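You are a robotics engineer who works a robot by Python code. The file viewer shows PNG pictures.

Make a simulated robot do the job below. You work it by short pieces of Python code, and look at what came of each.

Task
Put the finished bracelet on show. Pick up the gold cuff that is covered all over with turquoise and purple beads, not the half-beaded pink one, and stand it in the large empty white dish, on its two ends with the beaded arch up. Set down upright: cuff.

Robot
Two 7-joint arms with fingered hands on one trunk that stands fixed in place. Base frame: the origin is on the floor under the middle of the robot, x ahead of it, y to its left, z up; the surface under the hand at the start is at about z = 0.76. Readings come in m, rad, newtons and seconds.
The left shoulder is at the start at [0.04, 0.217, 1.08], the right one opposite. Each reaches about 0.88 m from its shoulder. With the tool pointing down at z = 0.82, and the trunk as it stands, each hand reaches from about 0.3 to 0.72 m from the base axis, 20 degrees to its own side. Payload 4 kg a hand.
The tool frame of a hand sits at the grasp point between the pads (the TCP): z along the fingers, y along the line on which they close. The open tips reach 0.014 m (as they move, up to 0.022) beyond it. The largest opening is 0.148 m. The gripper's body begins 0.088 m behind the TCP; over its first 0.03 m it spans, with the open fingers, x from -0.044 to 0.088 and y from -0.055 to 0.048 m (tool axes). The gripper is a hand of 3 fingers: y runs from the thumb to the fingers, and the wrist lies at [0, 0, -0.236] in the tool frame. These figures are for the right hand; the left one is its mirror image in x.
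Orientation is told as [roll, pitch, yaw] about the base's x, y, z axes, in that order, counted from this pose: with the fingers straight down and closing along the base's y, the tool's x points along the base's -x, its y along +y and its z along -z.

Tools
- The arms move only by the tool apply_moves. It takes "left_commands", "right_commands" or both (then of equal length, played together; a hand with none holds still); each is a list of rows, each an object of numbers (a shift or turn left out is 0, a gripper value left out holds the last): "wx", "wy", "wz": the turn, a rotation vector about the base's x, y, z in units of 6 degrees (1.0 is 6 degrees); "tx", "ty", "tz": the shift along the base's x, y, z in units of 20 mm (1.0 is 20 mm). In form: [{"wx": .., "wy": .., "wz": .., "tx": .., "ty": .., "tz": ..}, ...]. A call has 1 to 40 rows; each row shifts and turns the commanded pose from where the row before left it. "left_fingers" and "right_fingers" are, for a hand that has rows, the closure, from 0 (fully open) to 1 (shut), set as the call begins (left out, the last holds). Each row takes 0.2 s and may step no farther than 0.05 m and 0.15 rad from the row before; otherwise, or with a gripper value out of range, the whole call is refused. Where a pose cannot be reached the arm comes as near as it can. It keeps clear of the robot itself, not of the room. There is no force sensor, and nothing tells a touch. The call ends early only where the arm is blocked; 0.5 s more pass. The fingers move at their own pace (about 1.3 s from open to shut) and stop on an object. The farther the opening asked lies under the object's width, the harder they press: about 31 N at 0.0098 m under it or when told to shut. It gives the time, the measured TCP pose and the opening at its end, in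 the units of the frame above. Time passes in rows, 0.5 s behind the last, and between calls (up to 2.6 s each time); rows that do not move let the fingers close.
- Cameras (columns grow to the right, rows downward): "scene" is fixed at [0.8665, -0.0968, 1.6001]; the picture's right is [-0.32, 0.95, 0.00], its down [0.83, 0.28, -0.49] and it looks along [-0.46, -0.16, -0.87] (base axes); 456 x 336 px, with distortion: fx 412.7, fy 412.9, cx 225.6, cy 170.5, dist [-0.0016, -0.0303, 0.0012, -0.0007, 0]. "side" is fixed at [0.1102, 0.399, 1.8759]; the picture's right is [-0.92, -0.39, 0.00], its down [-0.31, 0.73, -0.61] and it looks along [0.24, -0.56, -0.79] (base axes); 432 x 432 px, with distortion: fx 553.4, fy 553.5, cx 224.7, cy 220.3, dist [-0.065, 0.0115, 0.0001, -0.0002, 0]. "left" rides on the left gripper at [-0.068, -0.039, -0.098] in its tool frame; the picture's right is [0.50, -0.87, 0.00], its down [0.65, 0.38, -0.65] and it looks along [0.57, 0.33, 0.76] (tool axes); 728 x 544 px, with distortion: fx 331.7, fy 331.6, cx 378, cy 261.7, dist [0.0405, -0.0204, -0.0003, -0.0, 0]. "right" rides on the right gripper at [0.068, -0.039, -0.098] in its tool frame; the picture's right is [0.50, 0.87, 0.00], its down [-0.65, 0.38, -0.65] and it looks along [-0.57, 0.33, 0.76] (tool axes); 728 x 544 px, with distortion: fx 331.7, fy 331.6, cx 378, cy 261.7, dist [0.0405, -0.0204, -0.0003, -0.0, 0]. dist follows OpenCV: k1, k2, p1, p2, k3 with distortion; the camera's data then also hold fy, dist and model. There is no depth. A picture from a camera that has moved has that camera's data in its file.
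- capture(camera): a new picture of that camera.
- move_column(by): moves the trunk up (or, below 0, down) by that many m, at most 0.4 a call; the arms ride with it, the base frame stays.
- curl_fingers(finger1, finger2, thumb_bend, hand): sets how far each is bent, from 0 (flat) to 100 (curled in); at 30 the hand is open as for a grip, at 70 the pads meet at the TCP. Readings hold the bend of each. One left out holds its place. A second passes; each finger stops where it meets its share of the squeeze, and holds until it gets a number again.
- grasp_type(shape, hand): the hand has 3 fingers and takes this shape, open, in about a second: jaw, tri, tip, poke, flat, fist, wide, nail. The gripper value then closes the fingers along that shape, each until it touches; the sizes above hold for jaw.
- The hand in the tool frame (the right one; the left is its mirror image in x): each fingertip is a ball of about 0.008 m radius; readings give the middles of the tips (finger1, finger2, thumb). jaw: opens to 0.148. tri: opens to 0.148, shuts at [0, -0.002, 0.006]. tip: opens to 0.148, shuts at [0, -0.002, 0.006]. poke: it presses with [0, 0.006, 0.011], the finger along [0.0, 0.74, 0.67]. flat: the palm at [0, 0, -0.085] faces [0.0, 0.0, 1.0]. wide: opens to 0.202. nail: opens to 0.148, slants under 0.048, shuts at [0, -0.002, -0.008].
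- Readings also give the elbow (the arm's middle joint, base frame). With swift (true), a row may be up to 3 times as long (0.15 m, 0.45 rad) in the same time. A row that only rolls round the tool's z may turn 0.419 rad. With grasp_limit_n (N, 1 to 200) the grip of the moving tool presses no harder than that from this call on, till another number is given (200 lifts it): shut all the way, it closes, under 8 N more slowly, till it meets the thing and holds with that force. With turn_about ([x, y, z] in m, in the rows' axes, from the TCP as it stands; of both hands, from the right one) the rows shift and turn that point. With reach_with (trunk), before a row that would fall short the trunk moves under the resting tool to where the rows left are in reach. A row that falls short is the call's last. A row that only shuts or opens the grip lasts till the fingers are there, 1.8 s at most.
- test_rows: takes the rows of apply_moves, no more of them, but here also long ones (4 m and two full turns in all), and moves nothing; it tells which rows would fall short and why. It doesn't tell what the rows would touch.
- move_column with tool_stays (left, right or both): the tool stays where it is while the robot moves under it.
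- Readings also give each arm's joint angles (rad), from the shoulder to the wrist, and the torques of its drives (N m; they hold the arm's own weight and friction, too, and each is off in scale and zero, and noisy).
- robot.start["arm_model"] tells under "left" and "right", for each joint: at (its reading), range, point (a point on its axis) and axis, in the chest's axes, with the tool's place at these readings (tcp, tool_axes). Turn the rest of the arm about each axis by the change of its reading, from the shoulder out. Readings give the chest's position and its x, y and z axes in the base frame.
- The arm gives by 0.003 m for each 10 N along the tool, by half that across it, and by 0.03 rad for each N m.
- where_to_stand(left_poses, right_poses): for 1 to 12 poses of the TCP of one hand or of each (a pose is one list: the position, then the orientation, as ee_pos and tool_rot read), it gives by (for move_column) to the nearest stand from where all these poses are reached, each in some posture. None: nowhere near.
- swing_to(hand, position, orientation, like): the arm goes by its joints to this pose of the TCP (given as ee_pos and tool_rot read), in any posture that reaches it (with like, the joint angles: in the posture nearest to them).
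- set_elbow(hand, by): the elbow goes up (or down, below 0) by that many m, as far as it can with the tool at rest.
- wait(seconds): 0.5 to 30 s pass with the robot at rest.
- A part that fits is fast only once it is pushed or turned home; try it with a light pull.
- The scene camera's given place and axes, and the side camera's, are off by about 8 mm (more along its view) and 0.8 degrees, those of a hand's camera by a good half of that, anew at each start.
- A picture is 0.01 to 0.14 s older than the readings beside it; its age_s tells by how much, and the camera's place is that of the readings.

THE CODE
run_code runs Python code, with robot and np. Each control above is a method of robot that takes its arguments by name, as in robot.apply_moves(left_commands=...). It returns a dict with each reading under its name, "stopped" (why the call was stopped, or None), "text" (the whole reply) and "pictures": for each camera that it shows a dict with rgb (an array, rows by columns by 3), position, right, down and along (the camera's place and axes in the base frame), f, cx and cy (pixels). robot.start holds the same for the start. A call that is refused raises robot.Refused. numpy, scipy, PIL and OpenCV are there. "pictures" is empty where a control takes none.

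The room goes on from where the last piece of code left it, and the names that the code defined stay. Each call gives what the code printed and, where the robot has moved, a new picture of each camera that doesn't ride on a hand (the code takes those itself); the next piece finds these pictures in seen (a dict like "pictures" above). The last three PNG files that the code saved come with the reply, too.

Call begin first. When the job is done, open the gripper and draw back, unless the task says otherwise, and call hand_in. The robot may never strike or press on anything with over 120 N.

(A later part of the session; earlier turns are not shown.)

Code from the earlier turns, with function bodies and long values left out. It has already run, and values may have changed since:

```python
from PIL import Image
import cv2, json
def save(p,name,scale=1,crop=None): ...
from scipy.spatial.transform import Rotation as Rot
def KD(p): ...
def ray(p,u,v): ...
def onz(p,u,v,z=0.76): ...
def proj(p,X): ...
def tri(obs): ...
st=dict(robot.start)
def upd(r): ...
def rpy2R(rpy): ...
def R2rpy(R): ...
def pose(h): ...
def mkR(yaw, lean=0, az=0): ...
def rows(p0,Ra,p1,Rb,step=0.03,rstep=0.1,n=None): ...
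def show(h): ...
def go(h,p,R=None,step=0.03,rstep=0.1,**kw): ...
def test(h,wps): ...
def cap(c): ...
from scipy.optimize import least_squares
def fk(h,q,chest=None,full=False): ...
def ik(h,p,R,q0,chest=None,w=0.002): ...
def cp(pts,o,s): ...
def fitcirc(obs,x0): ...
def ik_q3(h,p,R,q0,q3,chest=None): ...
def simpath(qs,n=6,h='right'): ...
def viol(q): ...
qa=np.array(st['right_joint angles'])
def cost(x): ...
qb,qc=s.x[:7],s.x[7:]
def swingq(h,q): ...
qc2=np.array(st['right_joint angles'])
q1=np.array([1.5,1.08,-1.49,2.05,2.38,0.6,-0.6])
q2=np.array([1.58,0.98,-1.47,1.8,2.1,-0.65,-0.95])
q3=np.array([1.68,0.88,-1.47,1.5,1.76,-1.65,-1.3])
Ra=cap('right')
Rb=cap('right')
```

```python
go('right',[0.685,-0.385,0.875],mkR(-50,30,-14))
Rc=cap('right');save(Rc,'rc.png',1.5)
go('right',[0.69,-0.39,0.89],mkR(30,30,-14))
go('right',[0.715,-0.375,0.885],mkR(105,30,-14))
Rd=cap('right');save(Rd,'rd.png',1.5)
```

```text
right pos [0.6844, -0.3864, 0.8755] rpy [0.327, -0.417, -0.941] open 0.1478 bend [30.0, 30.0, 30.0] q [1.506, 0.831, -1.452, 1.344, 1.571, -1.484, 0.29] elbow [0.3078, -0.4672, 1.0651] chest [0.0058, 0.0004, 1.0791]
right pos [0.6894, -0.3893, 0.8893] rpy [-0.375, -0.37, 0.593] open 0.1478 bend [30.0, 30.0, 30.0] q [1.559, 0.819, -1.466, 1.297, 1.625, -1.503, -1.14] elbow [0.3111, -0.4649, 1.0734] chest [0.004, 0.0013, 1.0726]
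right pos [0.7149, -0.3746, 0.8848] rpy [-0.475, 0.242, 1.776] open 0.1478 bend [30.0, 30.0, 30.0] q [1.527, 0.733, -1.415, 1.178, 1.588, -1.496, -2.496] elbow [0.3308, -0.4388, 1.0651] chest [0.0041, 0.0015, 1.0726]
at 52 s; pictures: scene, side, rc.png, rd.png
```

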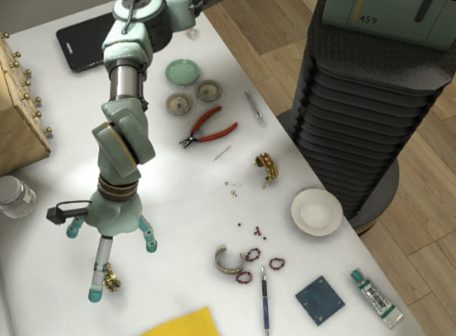

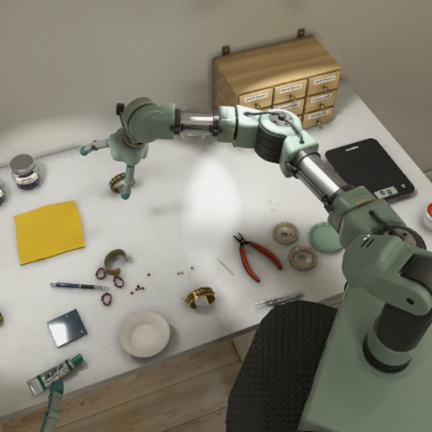

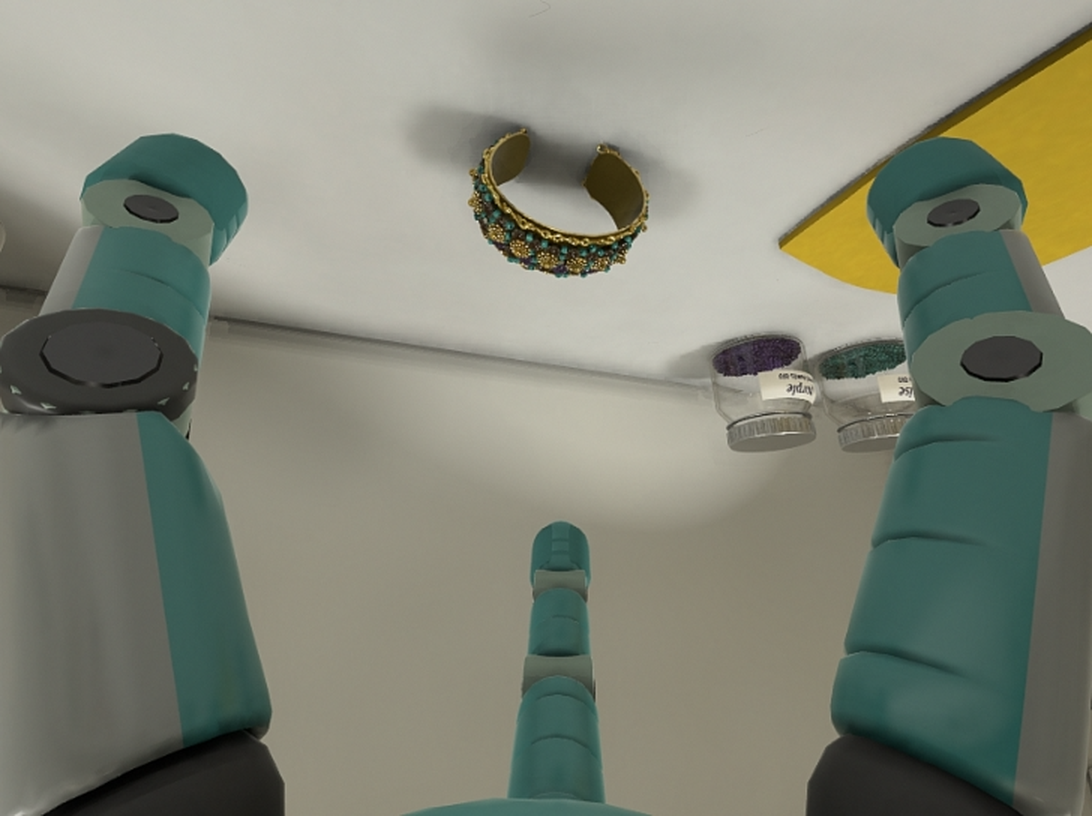

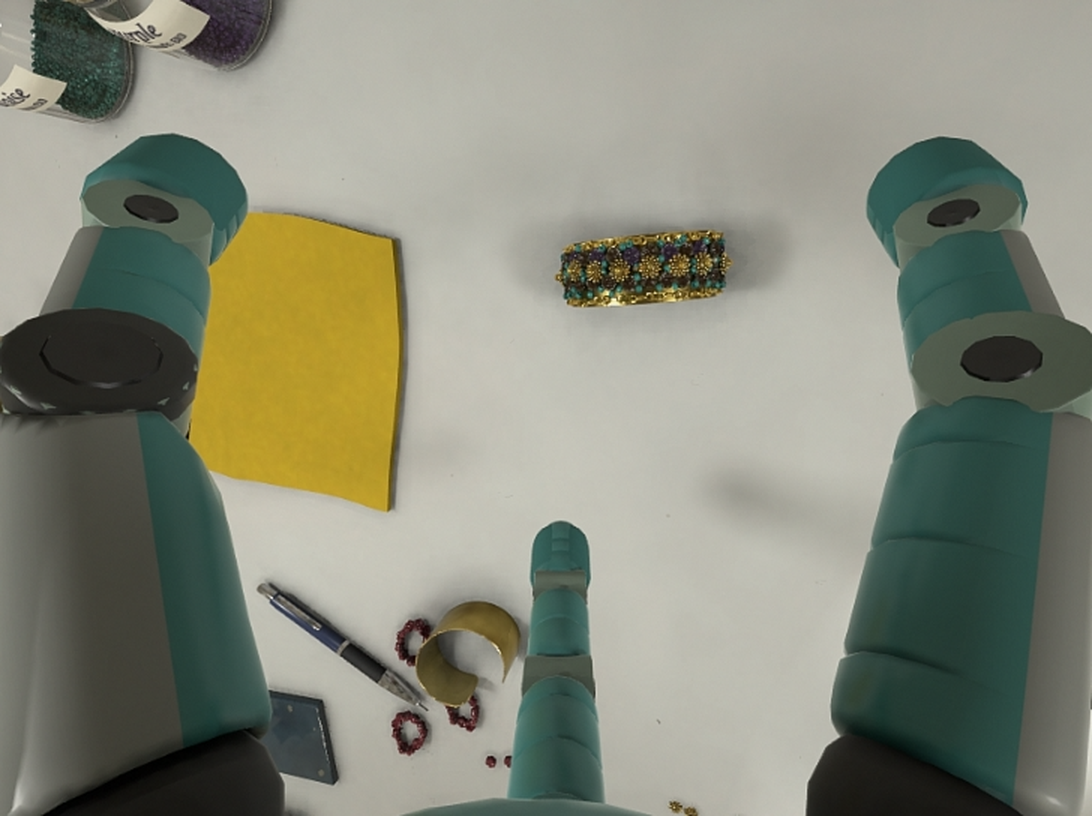

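```python
def crop(p,c,half=75,s=6):
    im=Image.fromarray(np.asarray(p['rgb']).astype(np.uint8)).crop((c[0]-half,c[1]-half,c[0]+half,c[1]+half))
    return im.resize((2*half*s,2*half*s),Image.BICUBIC)
CC=dict(a=(Ra,(422,132)),b=(Rb,(410,132)),c=(Rc,(373,135)),d=(Rd,(428,180)))
m=Image.new('RGB',(1800,900));m.paste(crop(*CC['a']),(0,0));m.paste(crop(*CC['b']),(900,0));m.save('m1.png')
m=Image.new('RGB',(1800,900));m.paste(crop(*CC['c']),(0,0));m.paste(crop(*CC['d']),(900,0));m.save('m2.png')
for k,(p,c) in CC.items(): print(k,p['position'],p['along'])
```

```text
a [ 0.6405 -0.4517  0.9765] [ 0.4657  0.557  -0.6876]
b [ 0.5825 -0.4306  0.9407] [ 0.8733  0.2463 -0.4203]
c [ 0.5726 -0.3495  0.9211] [ 0.8971 -0.2942 -0.3294]
d [ 0.7143 -0.4168  1.0027] [-0.0188  0.3554 -0.9346]
at 52 s; pictures: m1.png, m2.png
```

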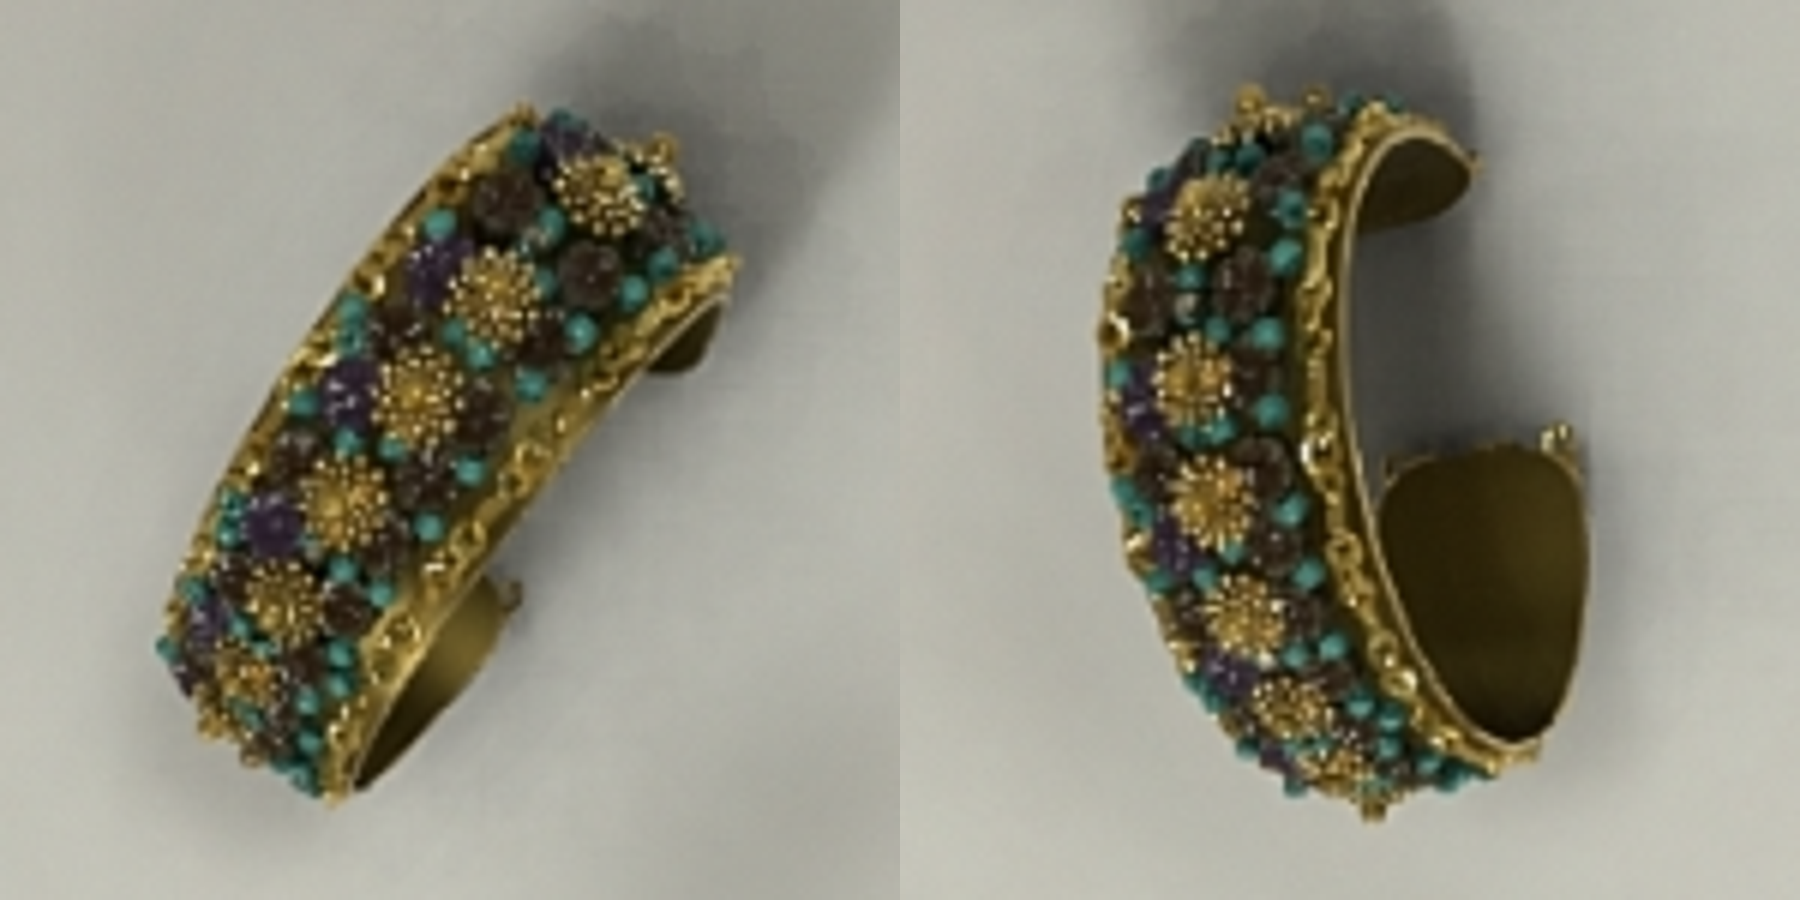

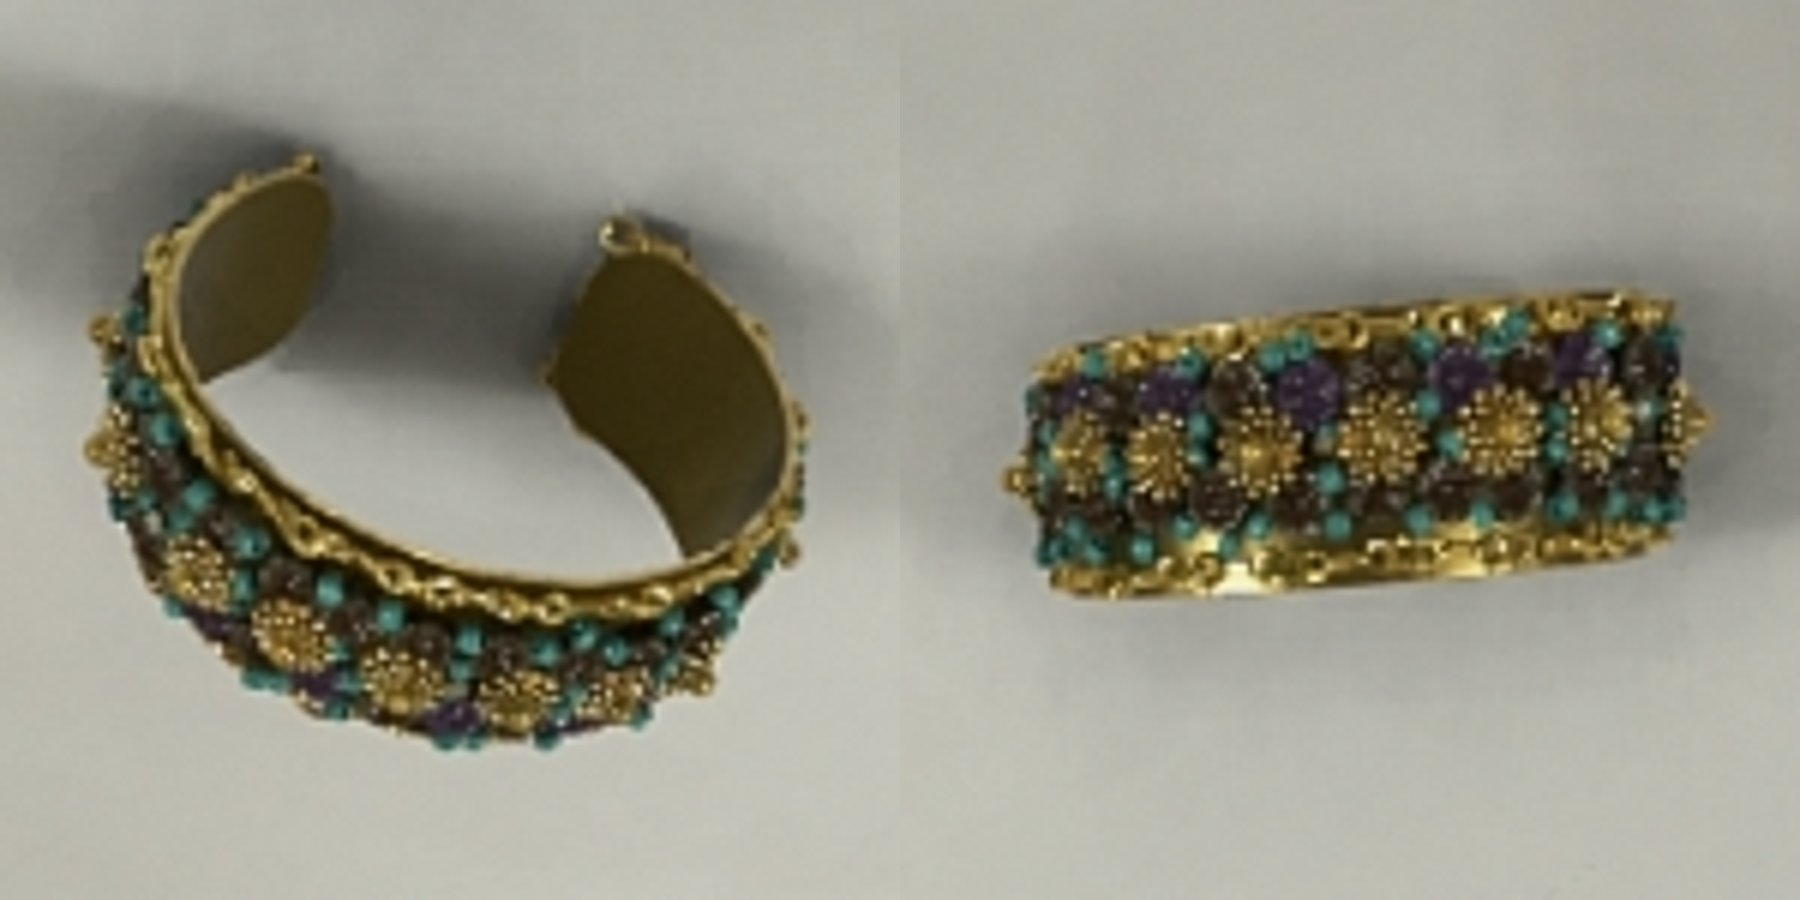

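```python
PT=dict(
F0=dict(a=(665,150),b=(350,97),c=(100,330)),
F1=dict(a=(603,178),b=(298,213),c=(95,452),d=(803,420)),
F2=dict(a=(492,297),b=(283,380),c=(188,578),d=(707,422)),
F3=dict(a=(412,402),b=(305,503),c=(290,645),d=(605,428)),
F4=dict(a=(338,502),b=(340,622),c=(400,692),d=(482,440)),
F5=dict(a=(282,600),b=(385,712),c=(520,712),d=(355,452)),
F6=dict(a=(245,680),b=(430,770),c=(620,705),d=(255,458)),
F7=dict(a=(210,725),b=(473,812),c=(700,685),d=(178,455)),
F8=dict(c=(790,550),d=(113,480)),
T1=dict(a=(580,332),b=(368,332),c=(200,495),d=(715,503)),
T2=dict(a=(532,385),b=(370,410),c=(248,541),d=(662,505)),
T3=dict(a=(470,470),b=(390,508),c=(328,587),d=(580,512)),
T4=dict(a=(428,527),b=(410,573),c=(390,613),d=(518,520)),
T5=dict(a=(378,592),b=(430,645),c=(468,640),d=(438,522)),
U1=dict(a=(440,222),b=(235,243),d=(708,333)),
U3=dict(a=(303,402),b=(228,490),d=(525,345)),
E1=dict(b=(578,160),c=(305,162)),
E2=dict(a=(512,592),b=(657,437),c=(618,232)),
E3=dict(b=(490,465),c=(548,378)),
)
def px(k,uv,half=75,s=6):
    c=CC[k][1]; return ((uv[0]+0.5)/s-0.5+c[0]-half,(uv[1]+0.5)/s-0.5+c[1]-half)
X0={}
for n,o in PT.items():
    X,e=tri([(CC[k][0],*px(k,uv)) for k,uv in o.items()]);X0[n]=X;print(n,X,np.round(np.array(e)*1000,1))
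def corr(p,x):
    A=np.c_[p['right'],p['down'],p['along']]; q=dict(p)
    A2=A@Rot.from_rotvec(x[3:6]).as_matrix()
    q['position']=np.array(p['position'])+A@x[:3];q['right'],q['down'],q['along']=A2.T; return q
names=list(PT)
def res(x):
    r=list(x[:3]/0.003)+list(x[3:6]/0.007)
    ps={k:corr(CC[k][0],x) for k in CC}
    for i,n in enumerate(names):
        for k,uv in PT[n].items(): r+=list((proj(ps[k],x[6+3*i:9+3*i])[0]-px(k,uv))/1.5)
    return r
s=least_squares(res,np.r_[np.zeros(6),np.concatenate([X0[n] for n in names])],x_scale=0.01)
xr=s.x[:6];print(xr,np.sqrt(np.mean(np.array(s.fun[6:])**2))*1.5)
X1={n:s.x[6+3*i:9+3*i] for i,n in enumerate(names)}
for n in names: print(n,X1[n])
```

```text
F0 [ 0.7078 -0.427   0.7779] [0.9 1.1 1. ]
F1 [ 0.7089 -0.426   0.7915] [0.1 1.5 2.3 2.7]
F2 [ 0.7145 -0.4195  0.8031] [0.6 1.9 2.1 3. ]
F3 [ 0.7201 -0.4122  0.8084] [0.7 1.9 1.6 2.8]
F4 [ 0.7265 -0.4038  0.8117] [0.7 1.8 1.6 3.2]
F5 [ 0.7335 -0.3945  0.8119] [1.2 2.1 1.1 3.4]
F6 [ 0.7396 -0.3862  0.8097] [1.2 2.3 1.  3. ]
F7 [ 0.7459 -0.3792  0.8058] [0.7 1.5 1.1 2.3]
F8 [ 0.7511 -0.3682  0.7889] [2.1 2.1]
T1 [ 0.7082 -0.4155  0.7995] [0.5 1.8 1.7 2.9]
T2 [ 0.7112 -0.412   0.8034] [0.6 1.8 1.9 3.1]
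T3 [ 0.7156 -0.406   0.8071] [0.7 1.8 2.  3.1]
T4 [ 0.7188 -0.4014  0.8091] [0.5 1.7 1.9 3. ]
T5 [ 0.7236 -0.3958  0.8104] [0.6 1.8 1.7 3. ]
U1 [ 0.7231 -0.4249  0.7875] [3.4 5.7 3.2]
U3 [ 0.732  -0.413   0.8033] [2.5 6.9 4.5]
E1 [ 0.7103 -0.4064  0.7627] [0.8 0.8]
E2 [ 0.73   -0.3812  0.7625] [0.7 1.4 0.9]
E3 [ 0.7482 -0.3938  0.7609] [0.8 0.8]
[ 0.0002 -0.006  -0.0061  0.0057  0.006  -0.0093] 1.6617368744435042
F0 [ 0.7138 -0.4326  0.7573]
F1 [ 0.7144 -0.4322  0.7731]
F2 [ 0.7205 -0.4248  0.7859]
F3 [ 0.7266 -0.4167  0.7916]
F4 [ 0.7336 -0.4073  0.7951]
F5 [ 0.7412 -0.3969  0.7951]
F6 [ 0.748  -0.3876  0.7926]
F7 [ 0.7549 -0.3799  0.7881]
F8 [ 0.7609 -0.3682  0.7698]
T1 [ 0.7135 -0.4205  0.7819]
T2 [ 0.7167 -0.4166  0.7862]
T3 [ 0.7215 -0.4099  0.7903]
T4 [ 0.725  -0.4047  0.7923]
T5 [ 0.7302 -0.3984  0.7937]
U1 [ 0.7301 -0.4312  0.7671]
U3 [ 0.7397 -0.4176  0.7847]
E1 [ 0.7153 -0.4088  0.7423]
E2 [ 0.7383 -0.3816  0.7394]
E3 [ 0.7569 -0.3946  0.7398]
at 52 s; pictures: none, as the robot has not moved
```

```python
for n in ('U1','U3'): PT.pop(n,None)
names=list(PT)
s=least_squares(res,np.r_[np.zeros(6),np.concatenate([X0[n] for n in names])],x_scale=0.01)
xr=s.x[:6];print(xr,np.sqrt(np.mean(np.array(s.fun[6:])**2))*1.5)
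X1={n:s.x[6+3*i:9+3*i] for i,n in enumerate(names)}
for n in names: print(n,X1[n])
# overlay fingertips
p,R=pose('right')
im=np.array(Rd['rgb']).astype(np.uint8).copy(); im=cv2.resize(im,None,fx=2,fy=2,interpolation=cv2.INTER_CUBIC)
for x,col in ((np.zeros(6),(255,0,0)),(xr,(255,255,0))):
    pc=corr(Rd,x)
    for t in st['right_fingertips']:
        X=p+R@np.array(t); v=X-pc['position'];v/=np.linalg.norm(v)
        a=np.cross(v,[0,0,1.]);a/=np.linalg.norm(a);b=np.cross(v,a)
        c=[X+0.008*(a*np.cos(u)+b*np.sin(u)) for u in np.linspace(0,6.283,30)]
        cv2.polylines(im,[((proj(pc,c)+0.5)*2-0.5).round().astype(np.int32)],True,col,1)
Image.fromarray(im).save('o.png')
```

```text
[ 0.0007 -0.0046 -0.0048  0.0027  0.0051 -0.0138] 1.0917066723255
F0 [ 0.7123 -0.4313  0.7628]
F1 [ 0.713  -0.4308  0.778 ]
F2 [ 0.719  -0.4235  0.7904]
F3 [ 0.7249 -0.4156  0.796 ]
F4 [ 0.7317 -0.4064  0.7995]
F5 [ 0.7391 -0.3962  0.7995]
F6 [ 0.7456 -0.3871  0.797 ]
F7 [ 0.7523 -0.3796  0.7927]
F8 [ 0.758  -0.3682  0.7748]
T1 [ 0.7121 -0.4194  0.7865]
T2 [ 0.7153 -0.4155  0.7907]
T3 [ 0.7199 -0.409   0.7947]
T4 [ 0.7233 -0.4039  0.7967]
T5 [ 0.7284 -0.3978  0.7981]
E1 [ 0.7139 -0.4083  0.7478]
E2 [ 0.7361 -0.3816  0.7454]
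E3 [ 0.7545 -0.3944  0.7454]
at 52 s; pictures: o.png
```

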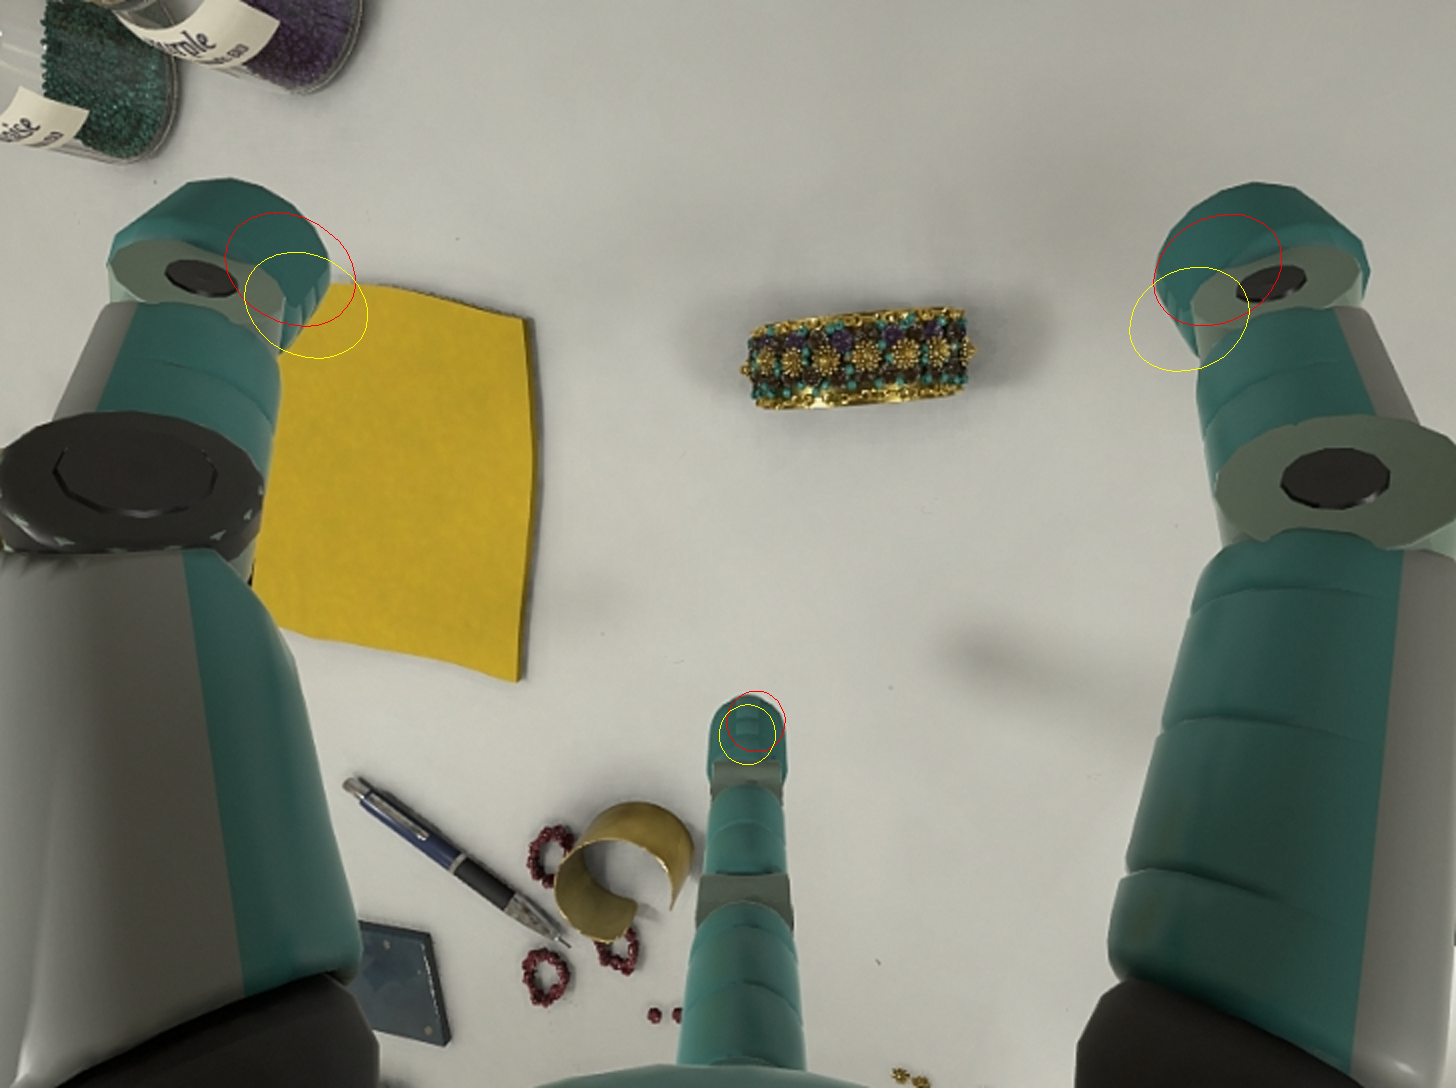

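```python
go('right',[0.64,-0.30,0.93],mkR(-75,20,-14))
def lookR(h,campos,target,up_roll=0):
    # tool pose that puts the hand camera at campos looking at target; roll about the view axis in degrees (0: picture down = world up)
    sx=-1 if h=='left' else 1
    cpos=np.array([0.068*sx,-0.039,-0.098])
    al=np.array([-0.566*sx,0.327,0.757]);al/=np.linalg.norm(al)
    rt=np.array([0.5,0.866*sx,0]);dn=np.cross(al,rt)
    At=np.c_[rt,dn,al]
    a=np.array(target,float)-campos;a/=np.linalg.norm(a)
    d=np.array([0,0,1.])-a*a[2];d/=np.linalg.norm(d);r=np.cross(d,a)
    Aw=Rot.from_rotvec(a*np.radians(up_roll)).as_matrix()@np.c_[r,d,a]
    R=Aw@At.T
    return np.array(campos)-R@cpos,R
for roll in (0,30,60,90,-30):
    p,R=lookR('left',np.array([0.58,0.04,0.98]),[0.64,-0.30,1.0],roll)
    q,e1,e2=ik('left',p,R,np.array(st['left_joint angles']))
    print(roll,p,R[:,2],q.round(2),round(e1,4),round(e2,3),fk('left',q,full=True)[2][3])
```

```text
right pos [0.7008, -0.3616, 0.8938] rpy [-0.307, 0.421, 2.329] open 0.1478 bend [30.0, 30.0, 30.0] q [1.449, 0.749, -1.223, 1.265, 1.59, -1.639, -2.997] elbow [0.3271, -0.4452, 1.0456] chest [0.005, 0.0, 1.0678]
0 [ 0.602  -0.0835  0.9825] [ 0.1379 -0.7813 -0.6087] [ 1.54  0.33 -1.32  1.33 -1.57  1.13  1.3 ] 0.0 0.0 [0.395  0.31   1.0647]
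30 [ 0.6043 -0.0831  0.9833] [ 0.4588 -0.7196 -0.5213] [ 1.44  0.4  -1.26  1.69 -2.22  1.01  1.53] 0.0 0.0 [0.3865 0.3328 1.0329]
60 [ 0.6059 -0.0827  0.9851] [ 0.692  -0.6644 -0.2825] [ 1.24  0.39 -1.16  1.89 -2.84  1.03  1.46] 0.0019 0.028 [0.3732 0.3318 0.9657]
90 [ 0.6064 -0.0825  0.9875] [ 0.7749 -0.6305  0.0438] [ 0.51 -0.22 -0.25  1.88 -2.84  1.02 -0.14] 0.0052 0.078 [0.2384 0.1311 0.7724]
-30 [ 0.5997 -0.0839  0.9831] [-0.1848 -0.8331 -0.5213] [ 1.52  0.17 -1.25  0.84 -1.36  1.59  1.07] 0.0001 0.001 [0.4051 0.2513 1.0593]
at 54 s; pictures: scene, side
```

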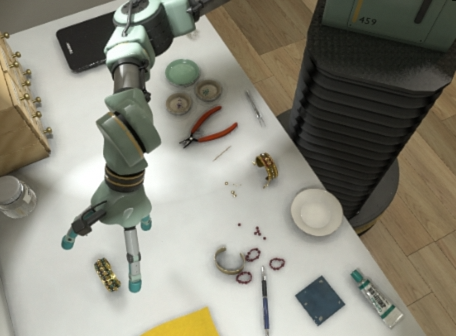

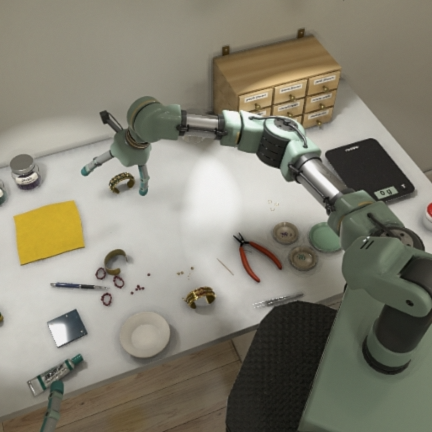

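```python
go('right',[0.65,-0.28,0.93],mkR(95,15,-14))
p,R=lookR('left',np.array([0.60,0.04,0.96]),[0.64,-0.30,0.97],0)
print(p)
go('left',[0.55,0.10,1.0],R)
go('left',p,R)
ims=[]
def still(h,f,**kw): 
    return upd(robot.apply_moves(**{h+'_commands':[{}],h+'_fingers':f},**kw))
def tile(ims,name,cols=3):
    w,h=ims[0].size;m=Image.new('RGB',(w*cols,h*((len(ims)+cols-1)//cols)))
    for i,im in enumerate(ims): m.paste(im,((i%cols)*w,(i//cols)*h))
    m.save(name)
Lx=cap('left');save(Lx,'l.png',1.5)
```

```text
right pos [0.6503, -0.2796, 0.9287] rpy [-0.253, 0.088, 1.653] open 0.1478 bend [30.0, 30.0, 30.0] q [1.627, 0.627, -1.382, 1.285, 1.993, -1.986, -1.95] elbow [0.3506, -0.4064, 1.0999] chest [0.0046, 0.0007, 1.0753]
[ 0.6149 -0.0846  0.9589]
left pos [0.5495, 0.0991, 1.0008] rpy [0.547, 0.735, 2.418] open 0.1479 bend [30.0, 30.0, 30.0] q [1.511, 0.778, -1.218, 1.606, -1.464, 1.375, 1.028] elbow [0.3209, 0.455, 1.0689] chest [0.0056, 0.0001, 1.0732]
left pos [0.6161, -0.0854, 0.9592] rpy [0.559, 0.734, 2.438] open 0.1479 bend [30.0, 30.0, 30.0] q [1.492, 0.293, -1.29, 1.23, -1.576, 1.208, 1.134] elbow [0.3985, 0.2946, 1.0573] chest [0.0063, -0.0009, 1.0746]
at 61 s; pictures: scene, side, l.png
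```

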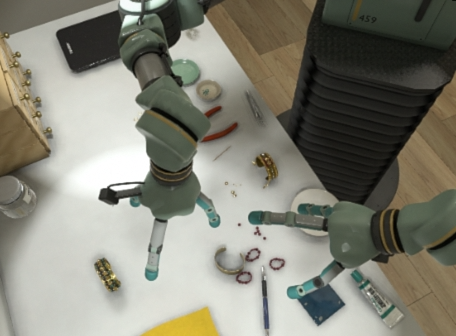

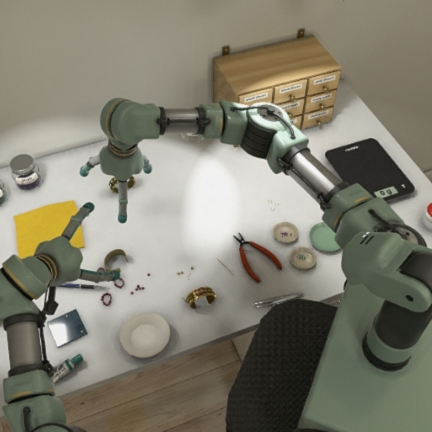

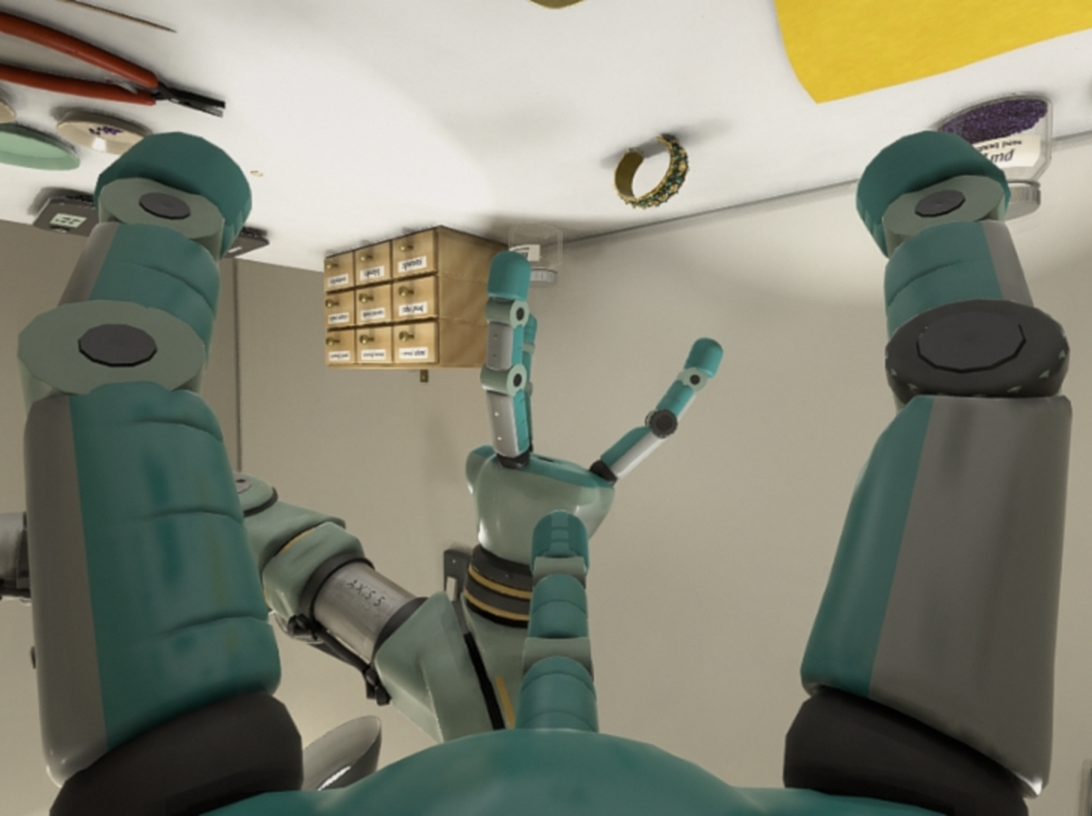

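```python
ims=[];ims2=[];TAB={}
for shape in ('jaw','tip','tri'):
    upd(robot.grasp_type(shape=shape,hand='right'))
    for f in (0.6,0.7,0.8,0.9):
        still('right',f)
        print(shape,f,st['right_opening'],st['right_bend'],st['right_fingertips'])
        TAB[shape,f]=np.array(st['right_fingertips'])
        if f in (0.7,0.8):
            ims.append(crop(cap('left'),(385,255),80,4).rotate(180))
            ims2.append(Image.fromarray(cap('right')['rgb']))
tile([ims[i] for i in (0,2,4,1,3,5)],'f1.png');tile([ims2[i] for i in (0,2,4,1,3,5)],'f2.png')
```

```text
jaw 0.6 0.0595 [54.0, 54.0, 53.0] [[0.032, 0.0177, 0.0062], [-0.0322, 0.0194, 0.0059], [-0.0001, -0.0382, 0.0057]]
jaw 0.7 0.045 [58.0, 58.0, 58.0] [[0.0264, 0.0144, 0.0055], [-0.0262, 0.0147, 0.006], [-0.0003, -0.0303, 0.0056]]
jaw 0.8 0.0307 [62.0, 62.0, 61.0] [[0.0199, 0.0108, 0.0067], [-0.0207, 0.0113, 0.0054], [-0.0001, -0.0231, 0.0055]]
jaw 0.9 0.014 [67.0, 67.0, 66.0] [[0.0131, 0.0075, 0.0066], [-0.0121, 0.0066, 0.0059], [-0.0001, -0.0152, 0.0057]]
tip 0.6 0.058 [54.0, 54.0, 54.0] [[0.0323, 0.0188, 0.0061], [-0.0318, 0.0174, 0.0058], [-0.0005, -0.0383, 0.0052]]
tip 0.7 0.0438 [58.0, 58.0, 58.0] [[0.0258, 0.0148, 0.0063], [-0.0252, 0.0146, 0.0065], [0.0003, -0.0297, 0.0056]]
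tip 0.8 0.0295 [63.0, 63.0, 62.0] [[0.0192, 0.0106, 0.0062], [-0.0188, 0.011, 0.0062], [0.0002, -0.0219, 0.0063]]
tip 0.9 0.0151 [67.0, 67.0, 66.0] [[0.0112, 0.0063, 0.0054], [-0.0117, 0.0072, 0.0043], [-0.0001, -0.0151, 0.0052]]
tri 0.6 0.0594 [54.0, 54.0, 54.0] [[0.032, 0.0186, 0.0066], [-0.0326, 0.0191, 0.0068], [-0.0002, -0.0383, 0.0064]]
tri 0.7 0.0444 [59.0, 59.0, 58.0] [[0.0252, 0.0148, 0.0052], [-0.0241, 0.0149, 0.0046], [0.0007, -0.0292, 0.0065]]
tri 0.8 0.0303 [63.0, 63.0, 62.0] [[0.0188, 0.0103, 0.0043], [-0.0186, 0.0113, 0.0048], [0.0005, -0.0217, 0.0052]]
tri 0.9 0.0157 [67.0, 67.0, 65.0] [[0.0123, 0.0074, 0.0051], [-0.0133, 0.0068, 0.005], [0.0002, -0.015, 0.0054]]
at 82 s; pictures: scene, side, f1.png
```

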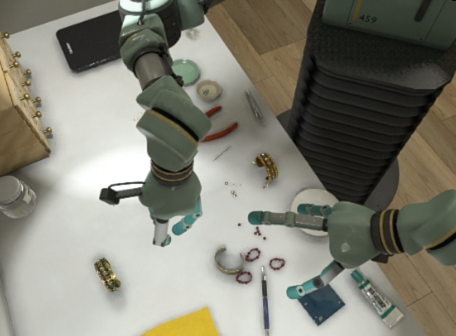

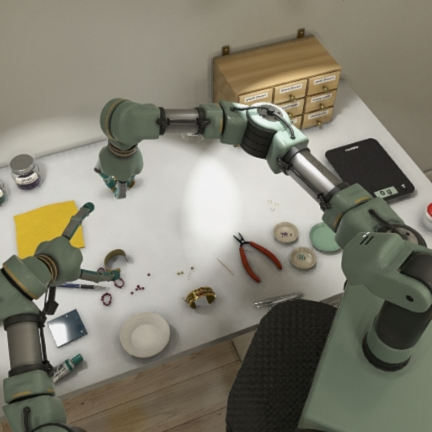

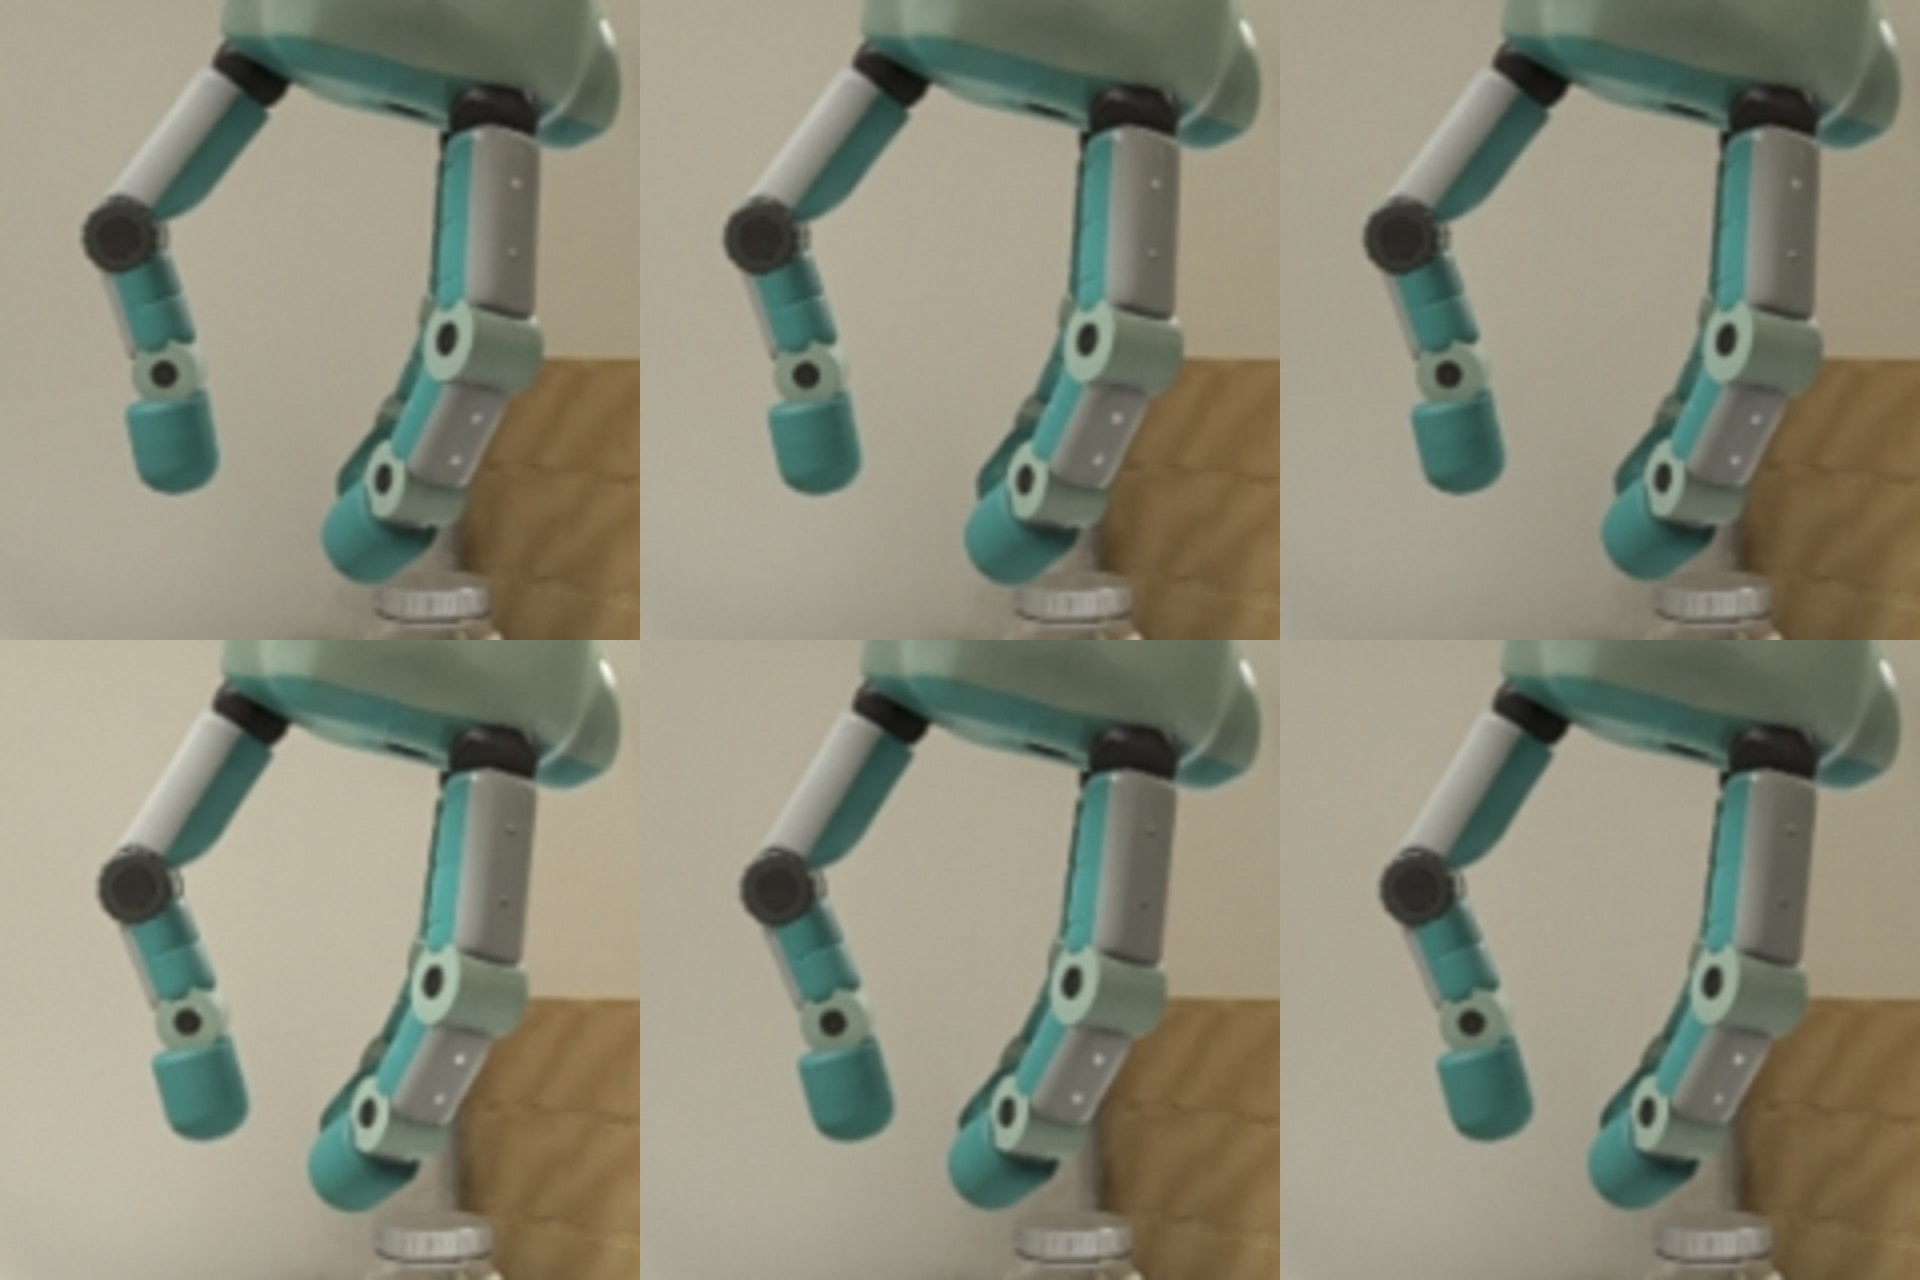

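View /workdir/runs/start0/f2.png

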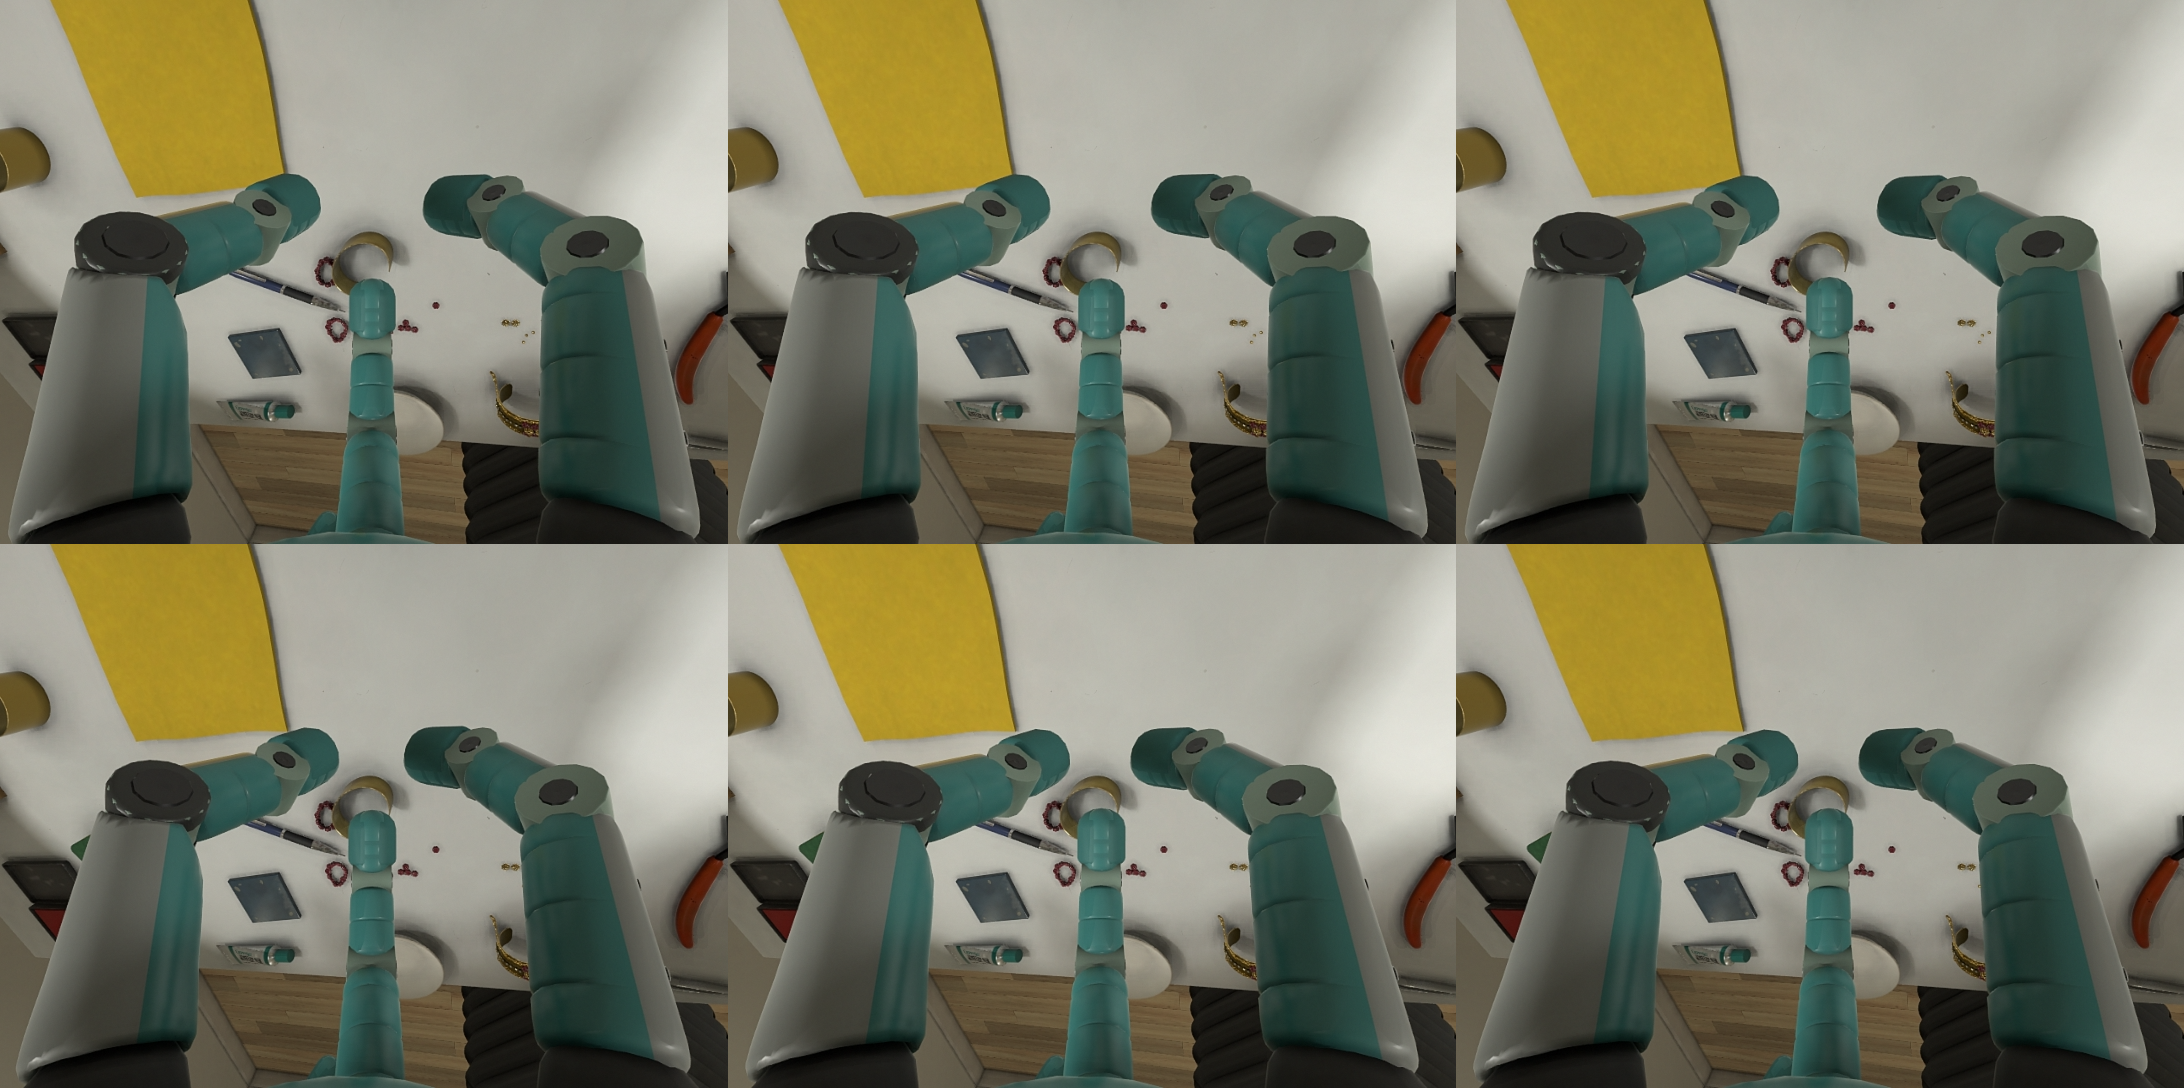

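```python
upd(robot.grasp_type(shape='jaw',hand='right'))
V={}
Rg=mkR(52,30,-14)
for k,p in dict(e=[0.69,-0.33,0.90],f=[0.725,-0.37,0.875],g=[0.70,-0.385,0.94],h=[0.66,-0.42,0.87]).items():
    go('right',p,Rg); upd(robot.wait(seconds=0.5)); V[k]=cap('right')
ims=[]
for k in V:
    c=tuple(int(x) for x in proj(V[k],[0.7285,-0.40,0.797])[0]);CC[k]=(V[k],c);print(k,c)
    ims.append(crop(V[k],c))
tile(ims[:2],'m1.png',2);tile(ims[2:],'m2.png',2)
```

```text
right pos [0.6898, -0.3309, 0.898] rpy [-0.48, -0.203, 0.954] open 0.1473 bend [30.0, 30.0, 30.0] q [1.517, 0.731, -1.363, 1.374, 1.599, -1.667, -1.333] elbow [0.3312, -0.4369, 1.0693] chest [0.0063, -0.0012, 1.0746]
right pos [0.7241, -0.3685, 0.875] rpy [-0.489, -0.205, 0.965] open 0.1473 bend [30.0, 30.0, 30.0] q [1.468, 0.686, -1.319, 1.129, 1.534, -1.527, -1.587] elbow [0.3381, -0.4245, 1.0538] chest [0.0063, -0.0012, 1.0746]
right pos [0.7011, -0.3855, 0.9401] rpy [-0.487, -0.206, 0.956] open 0.1473 bend [30.0, 30.0, 30.0] q [1.553, 0.761, -1.304, 1.232, 1.639, -1.674, -1.52] elbow [0.3244, -0.4503, 1.0852] chest [0.0055, -0.0004, 1.082]
right pos [0.66, -0.4193, 0.8698] rpy [-0.489, -0.205, 0.954] open 0.1473 bend [30.0, 30.0, 30.0] q [1.4, 0.925, -1.302, 1.429, 1.539, -1.538, -1.51] elbow [0.2789, -0.4927, 1.0503] chest [0.0053, -0.0005, 1.082]
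e (397, 25)
f (447, 116)
g (446, 120)
h (348, 200)
at 91 s; pictures: scene, side, m1.png, m2.png
```

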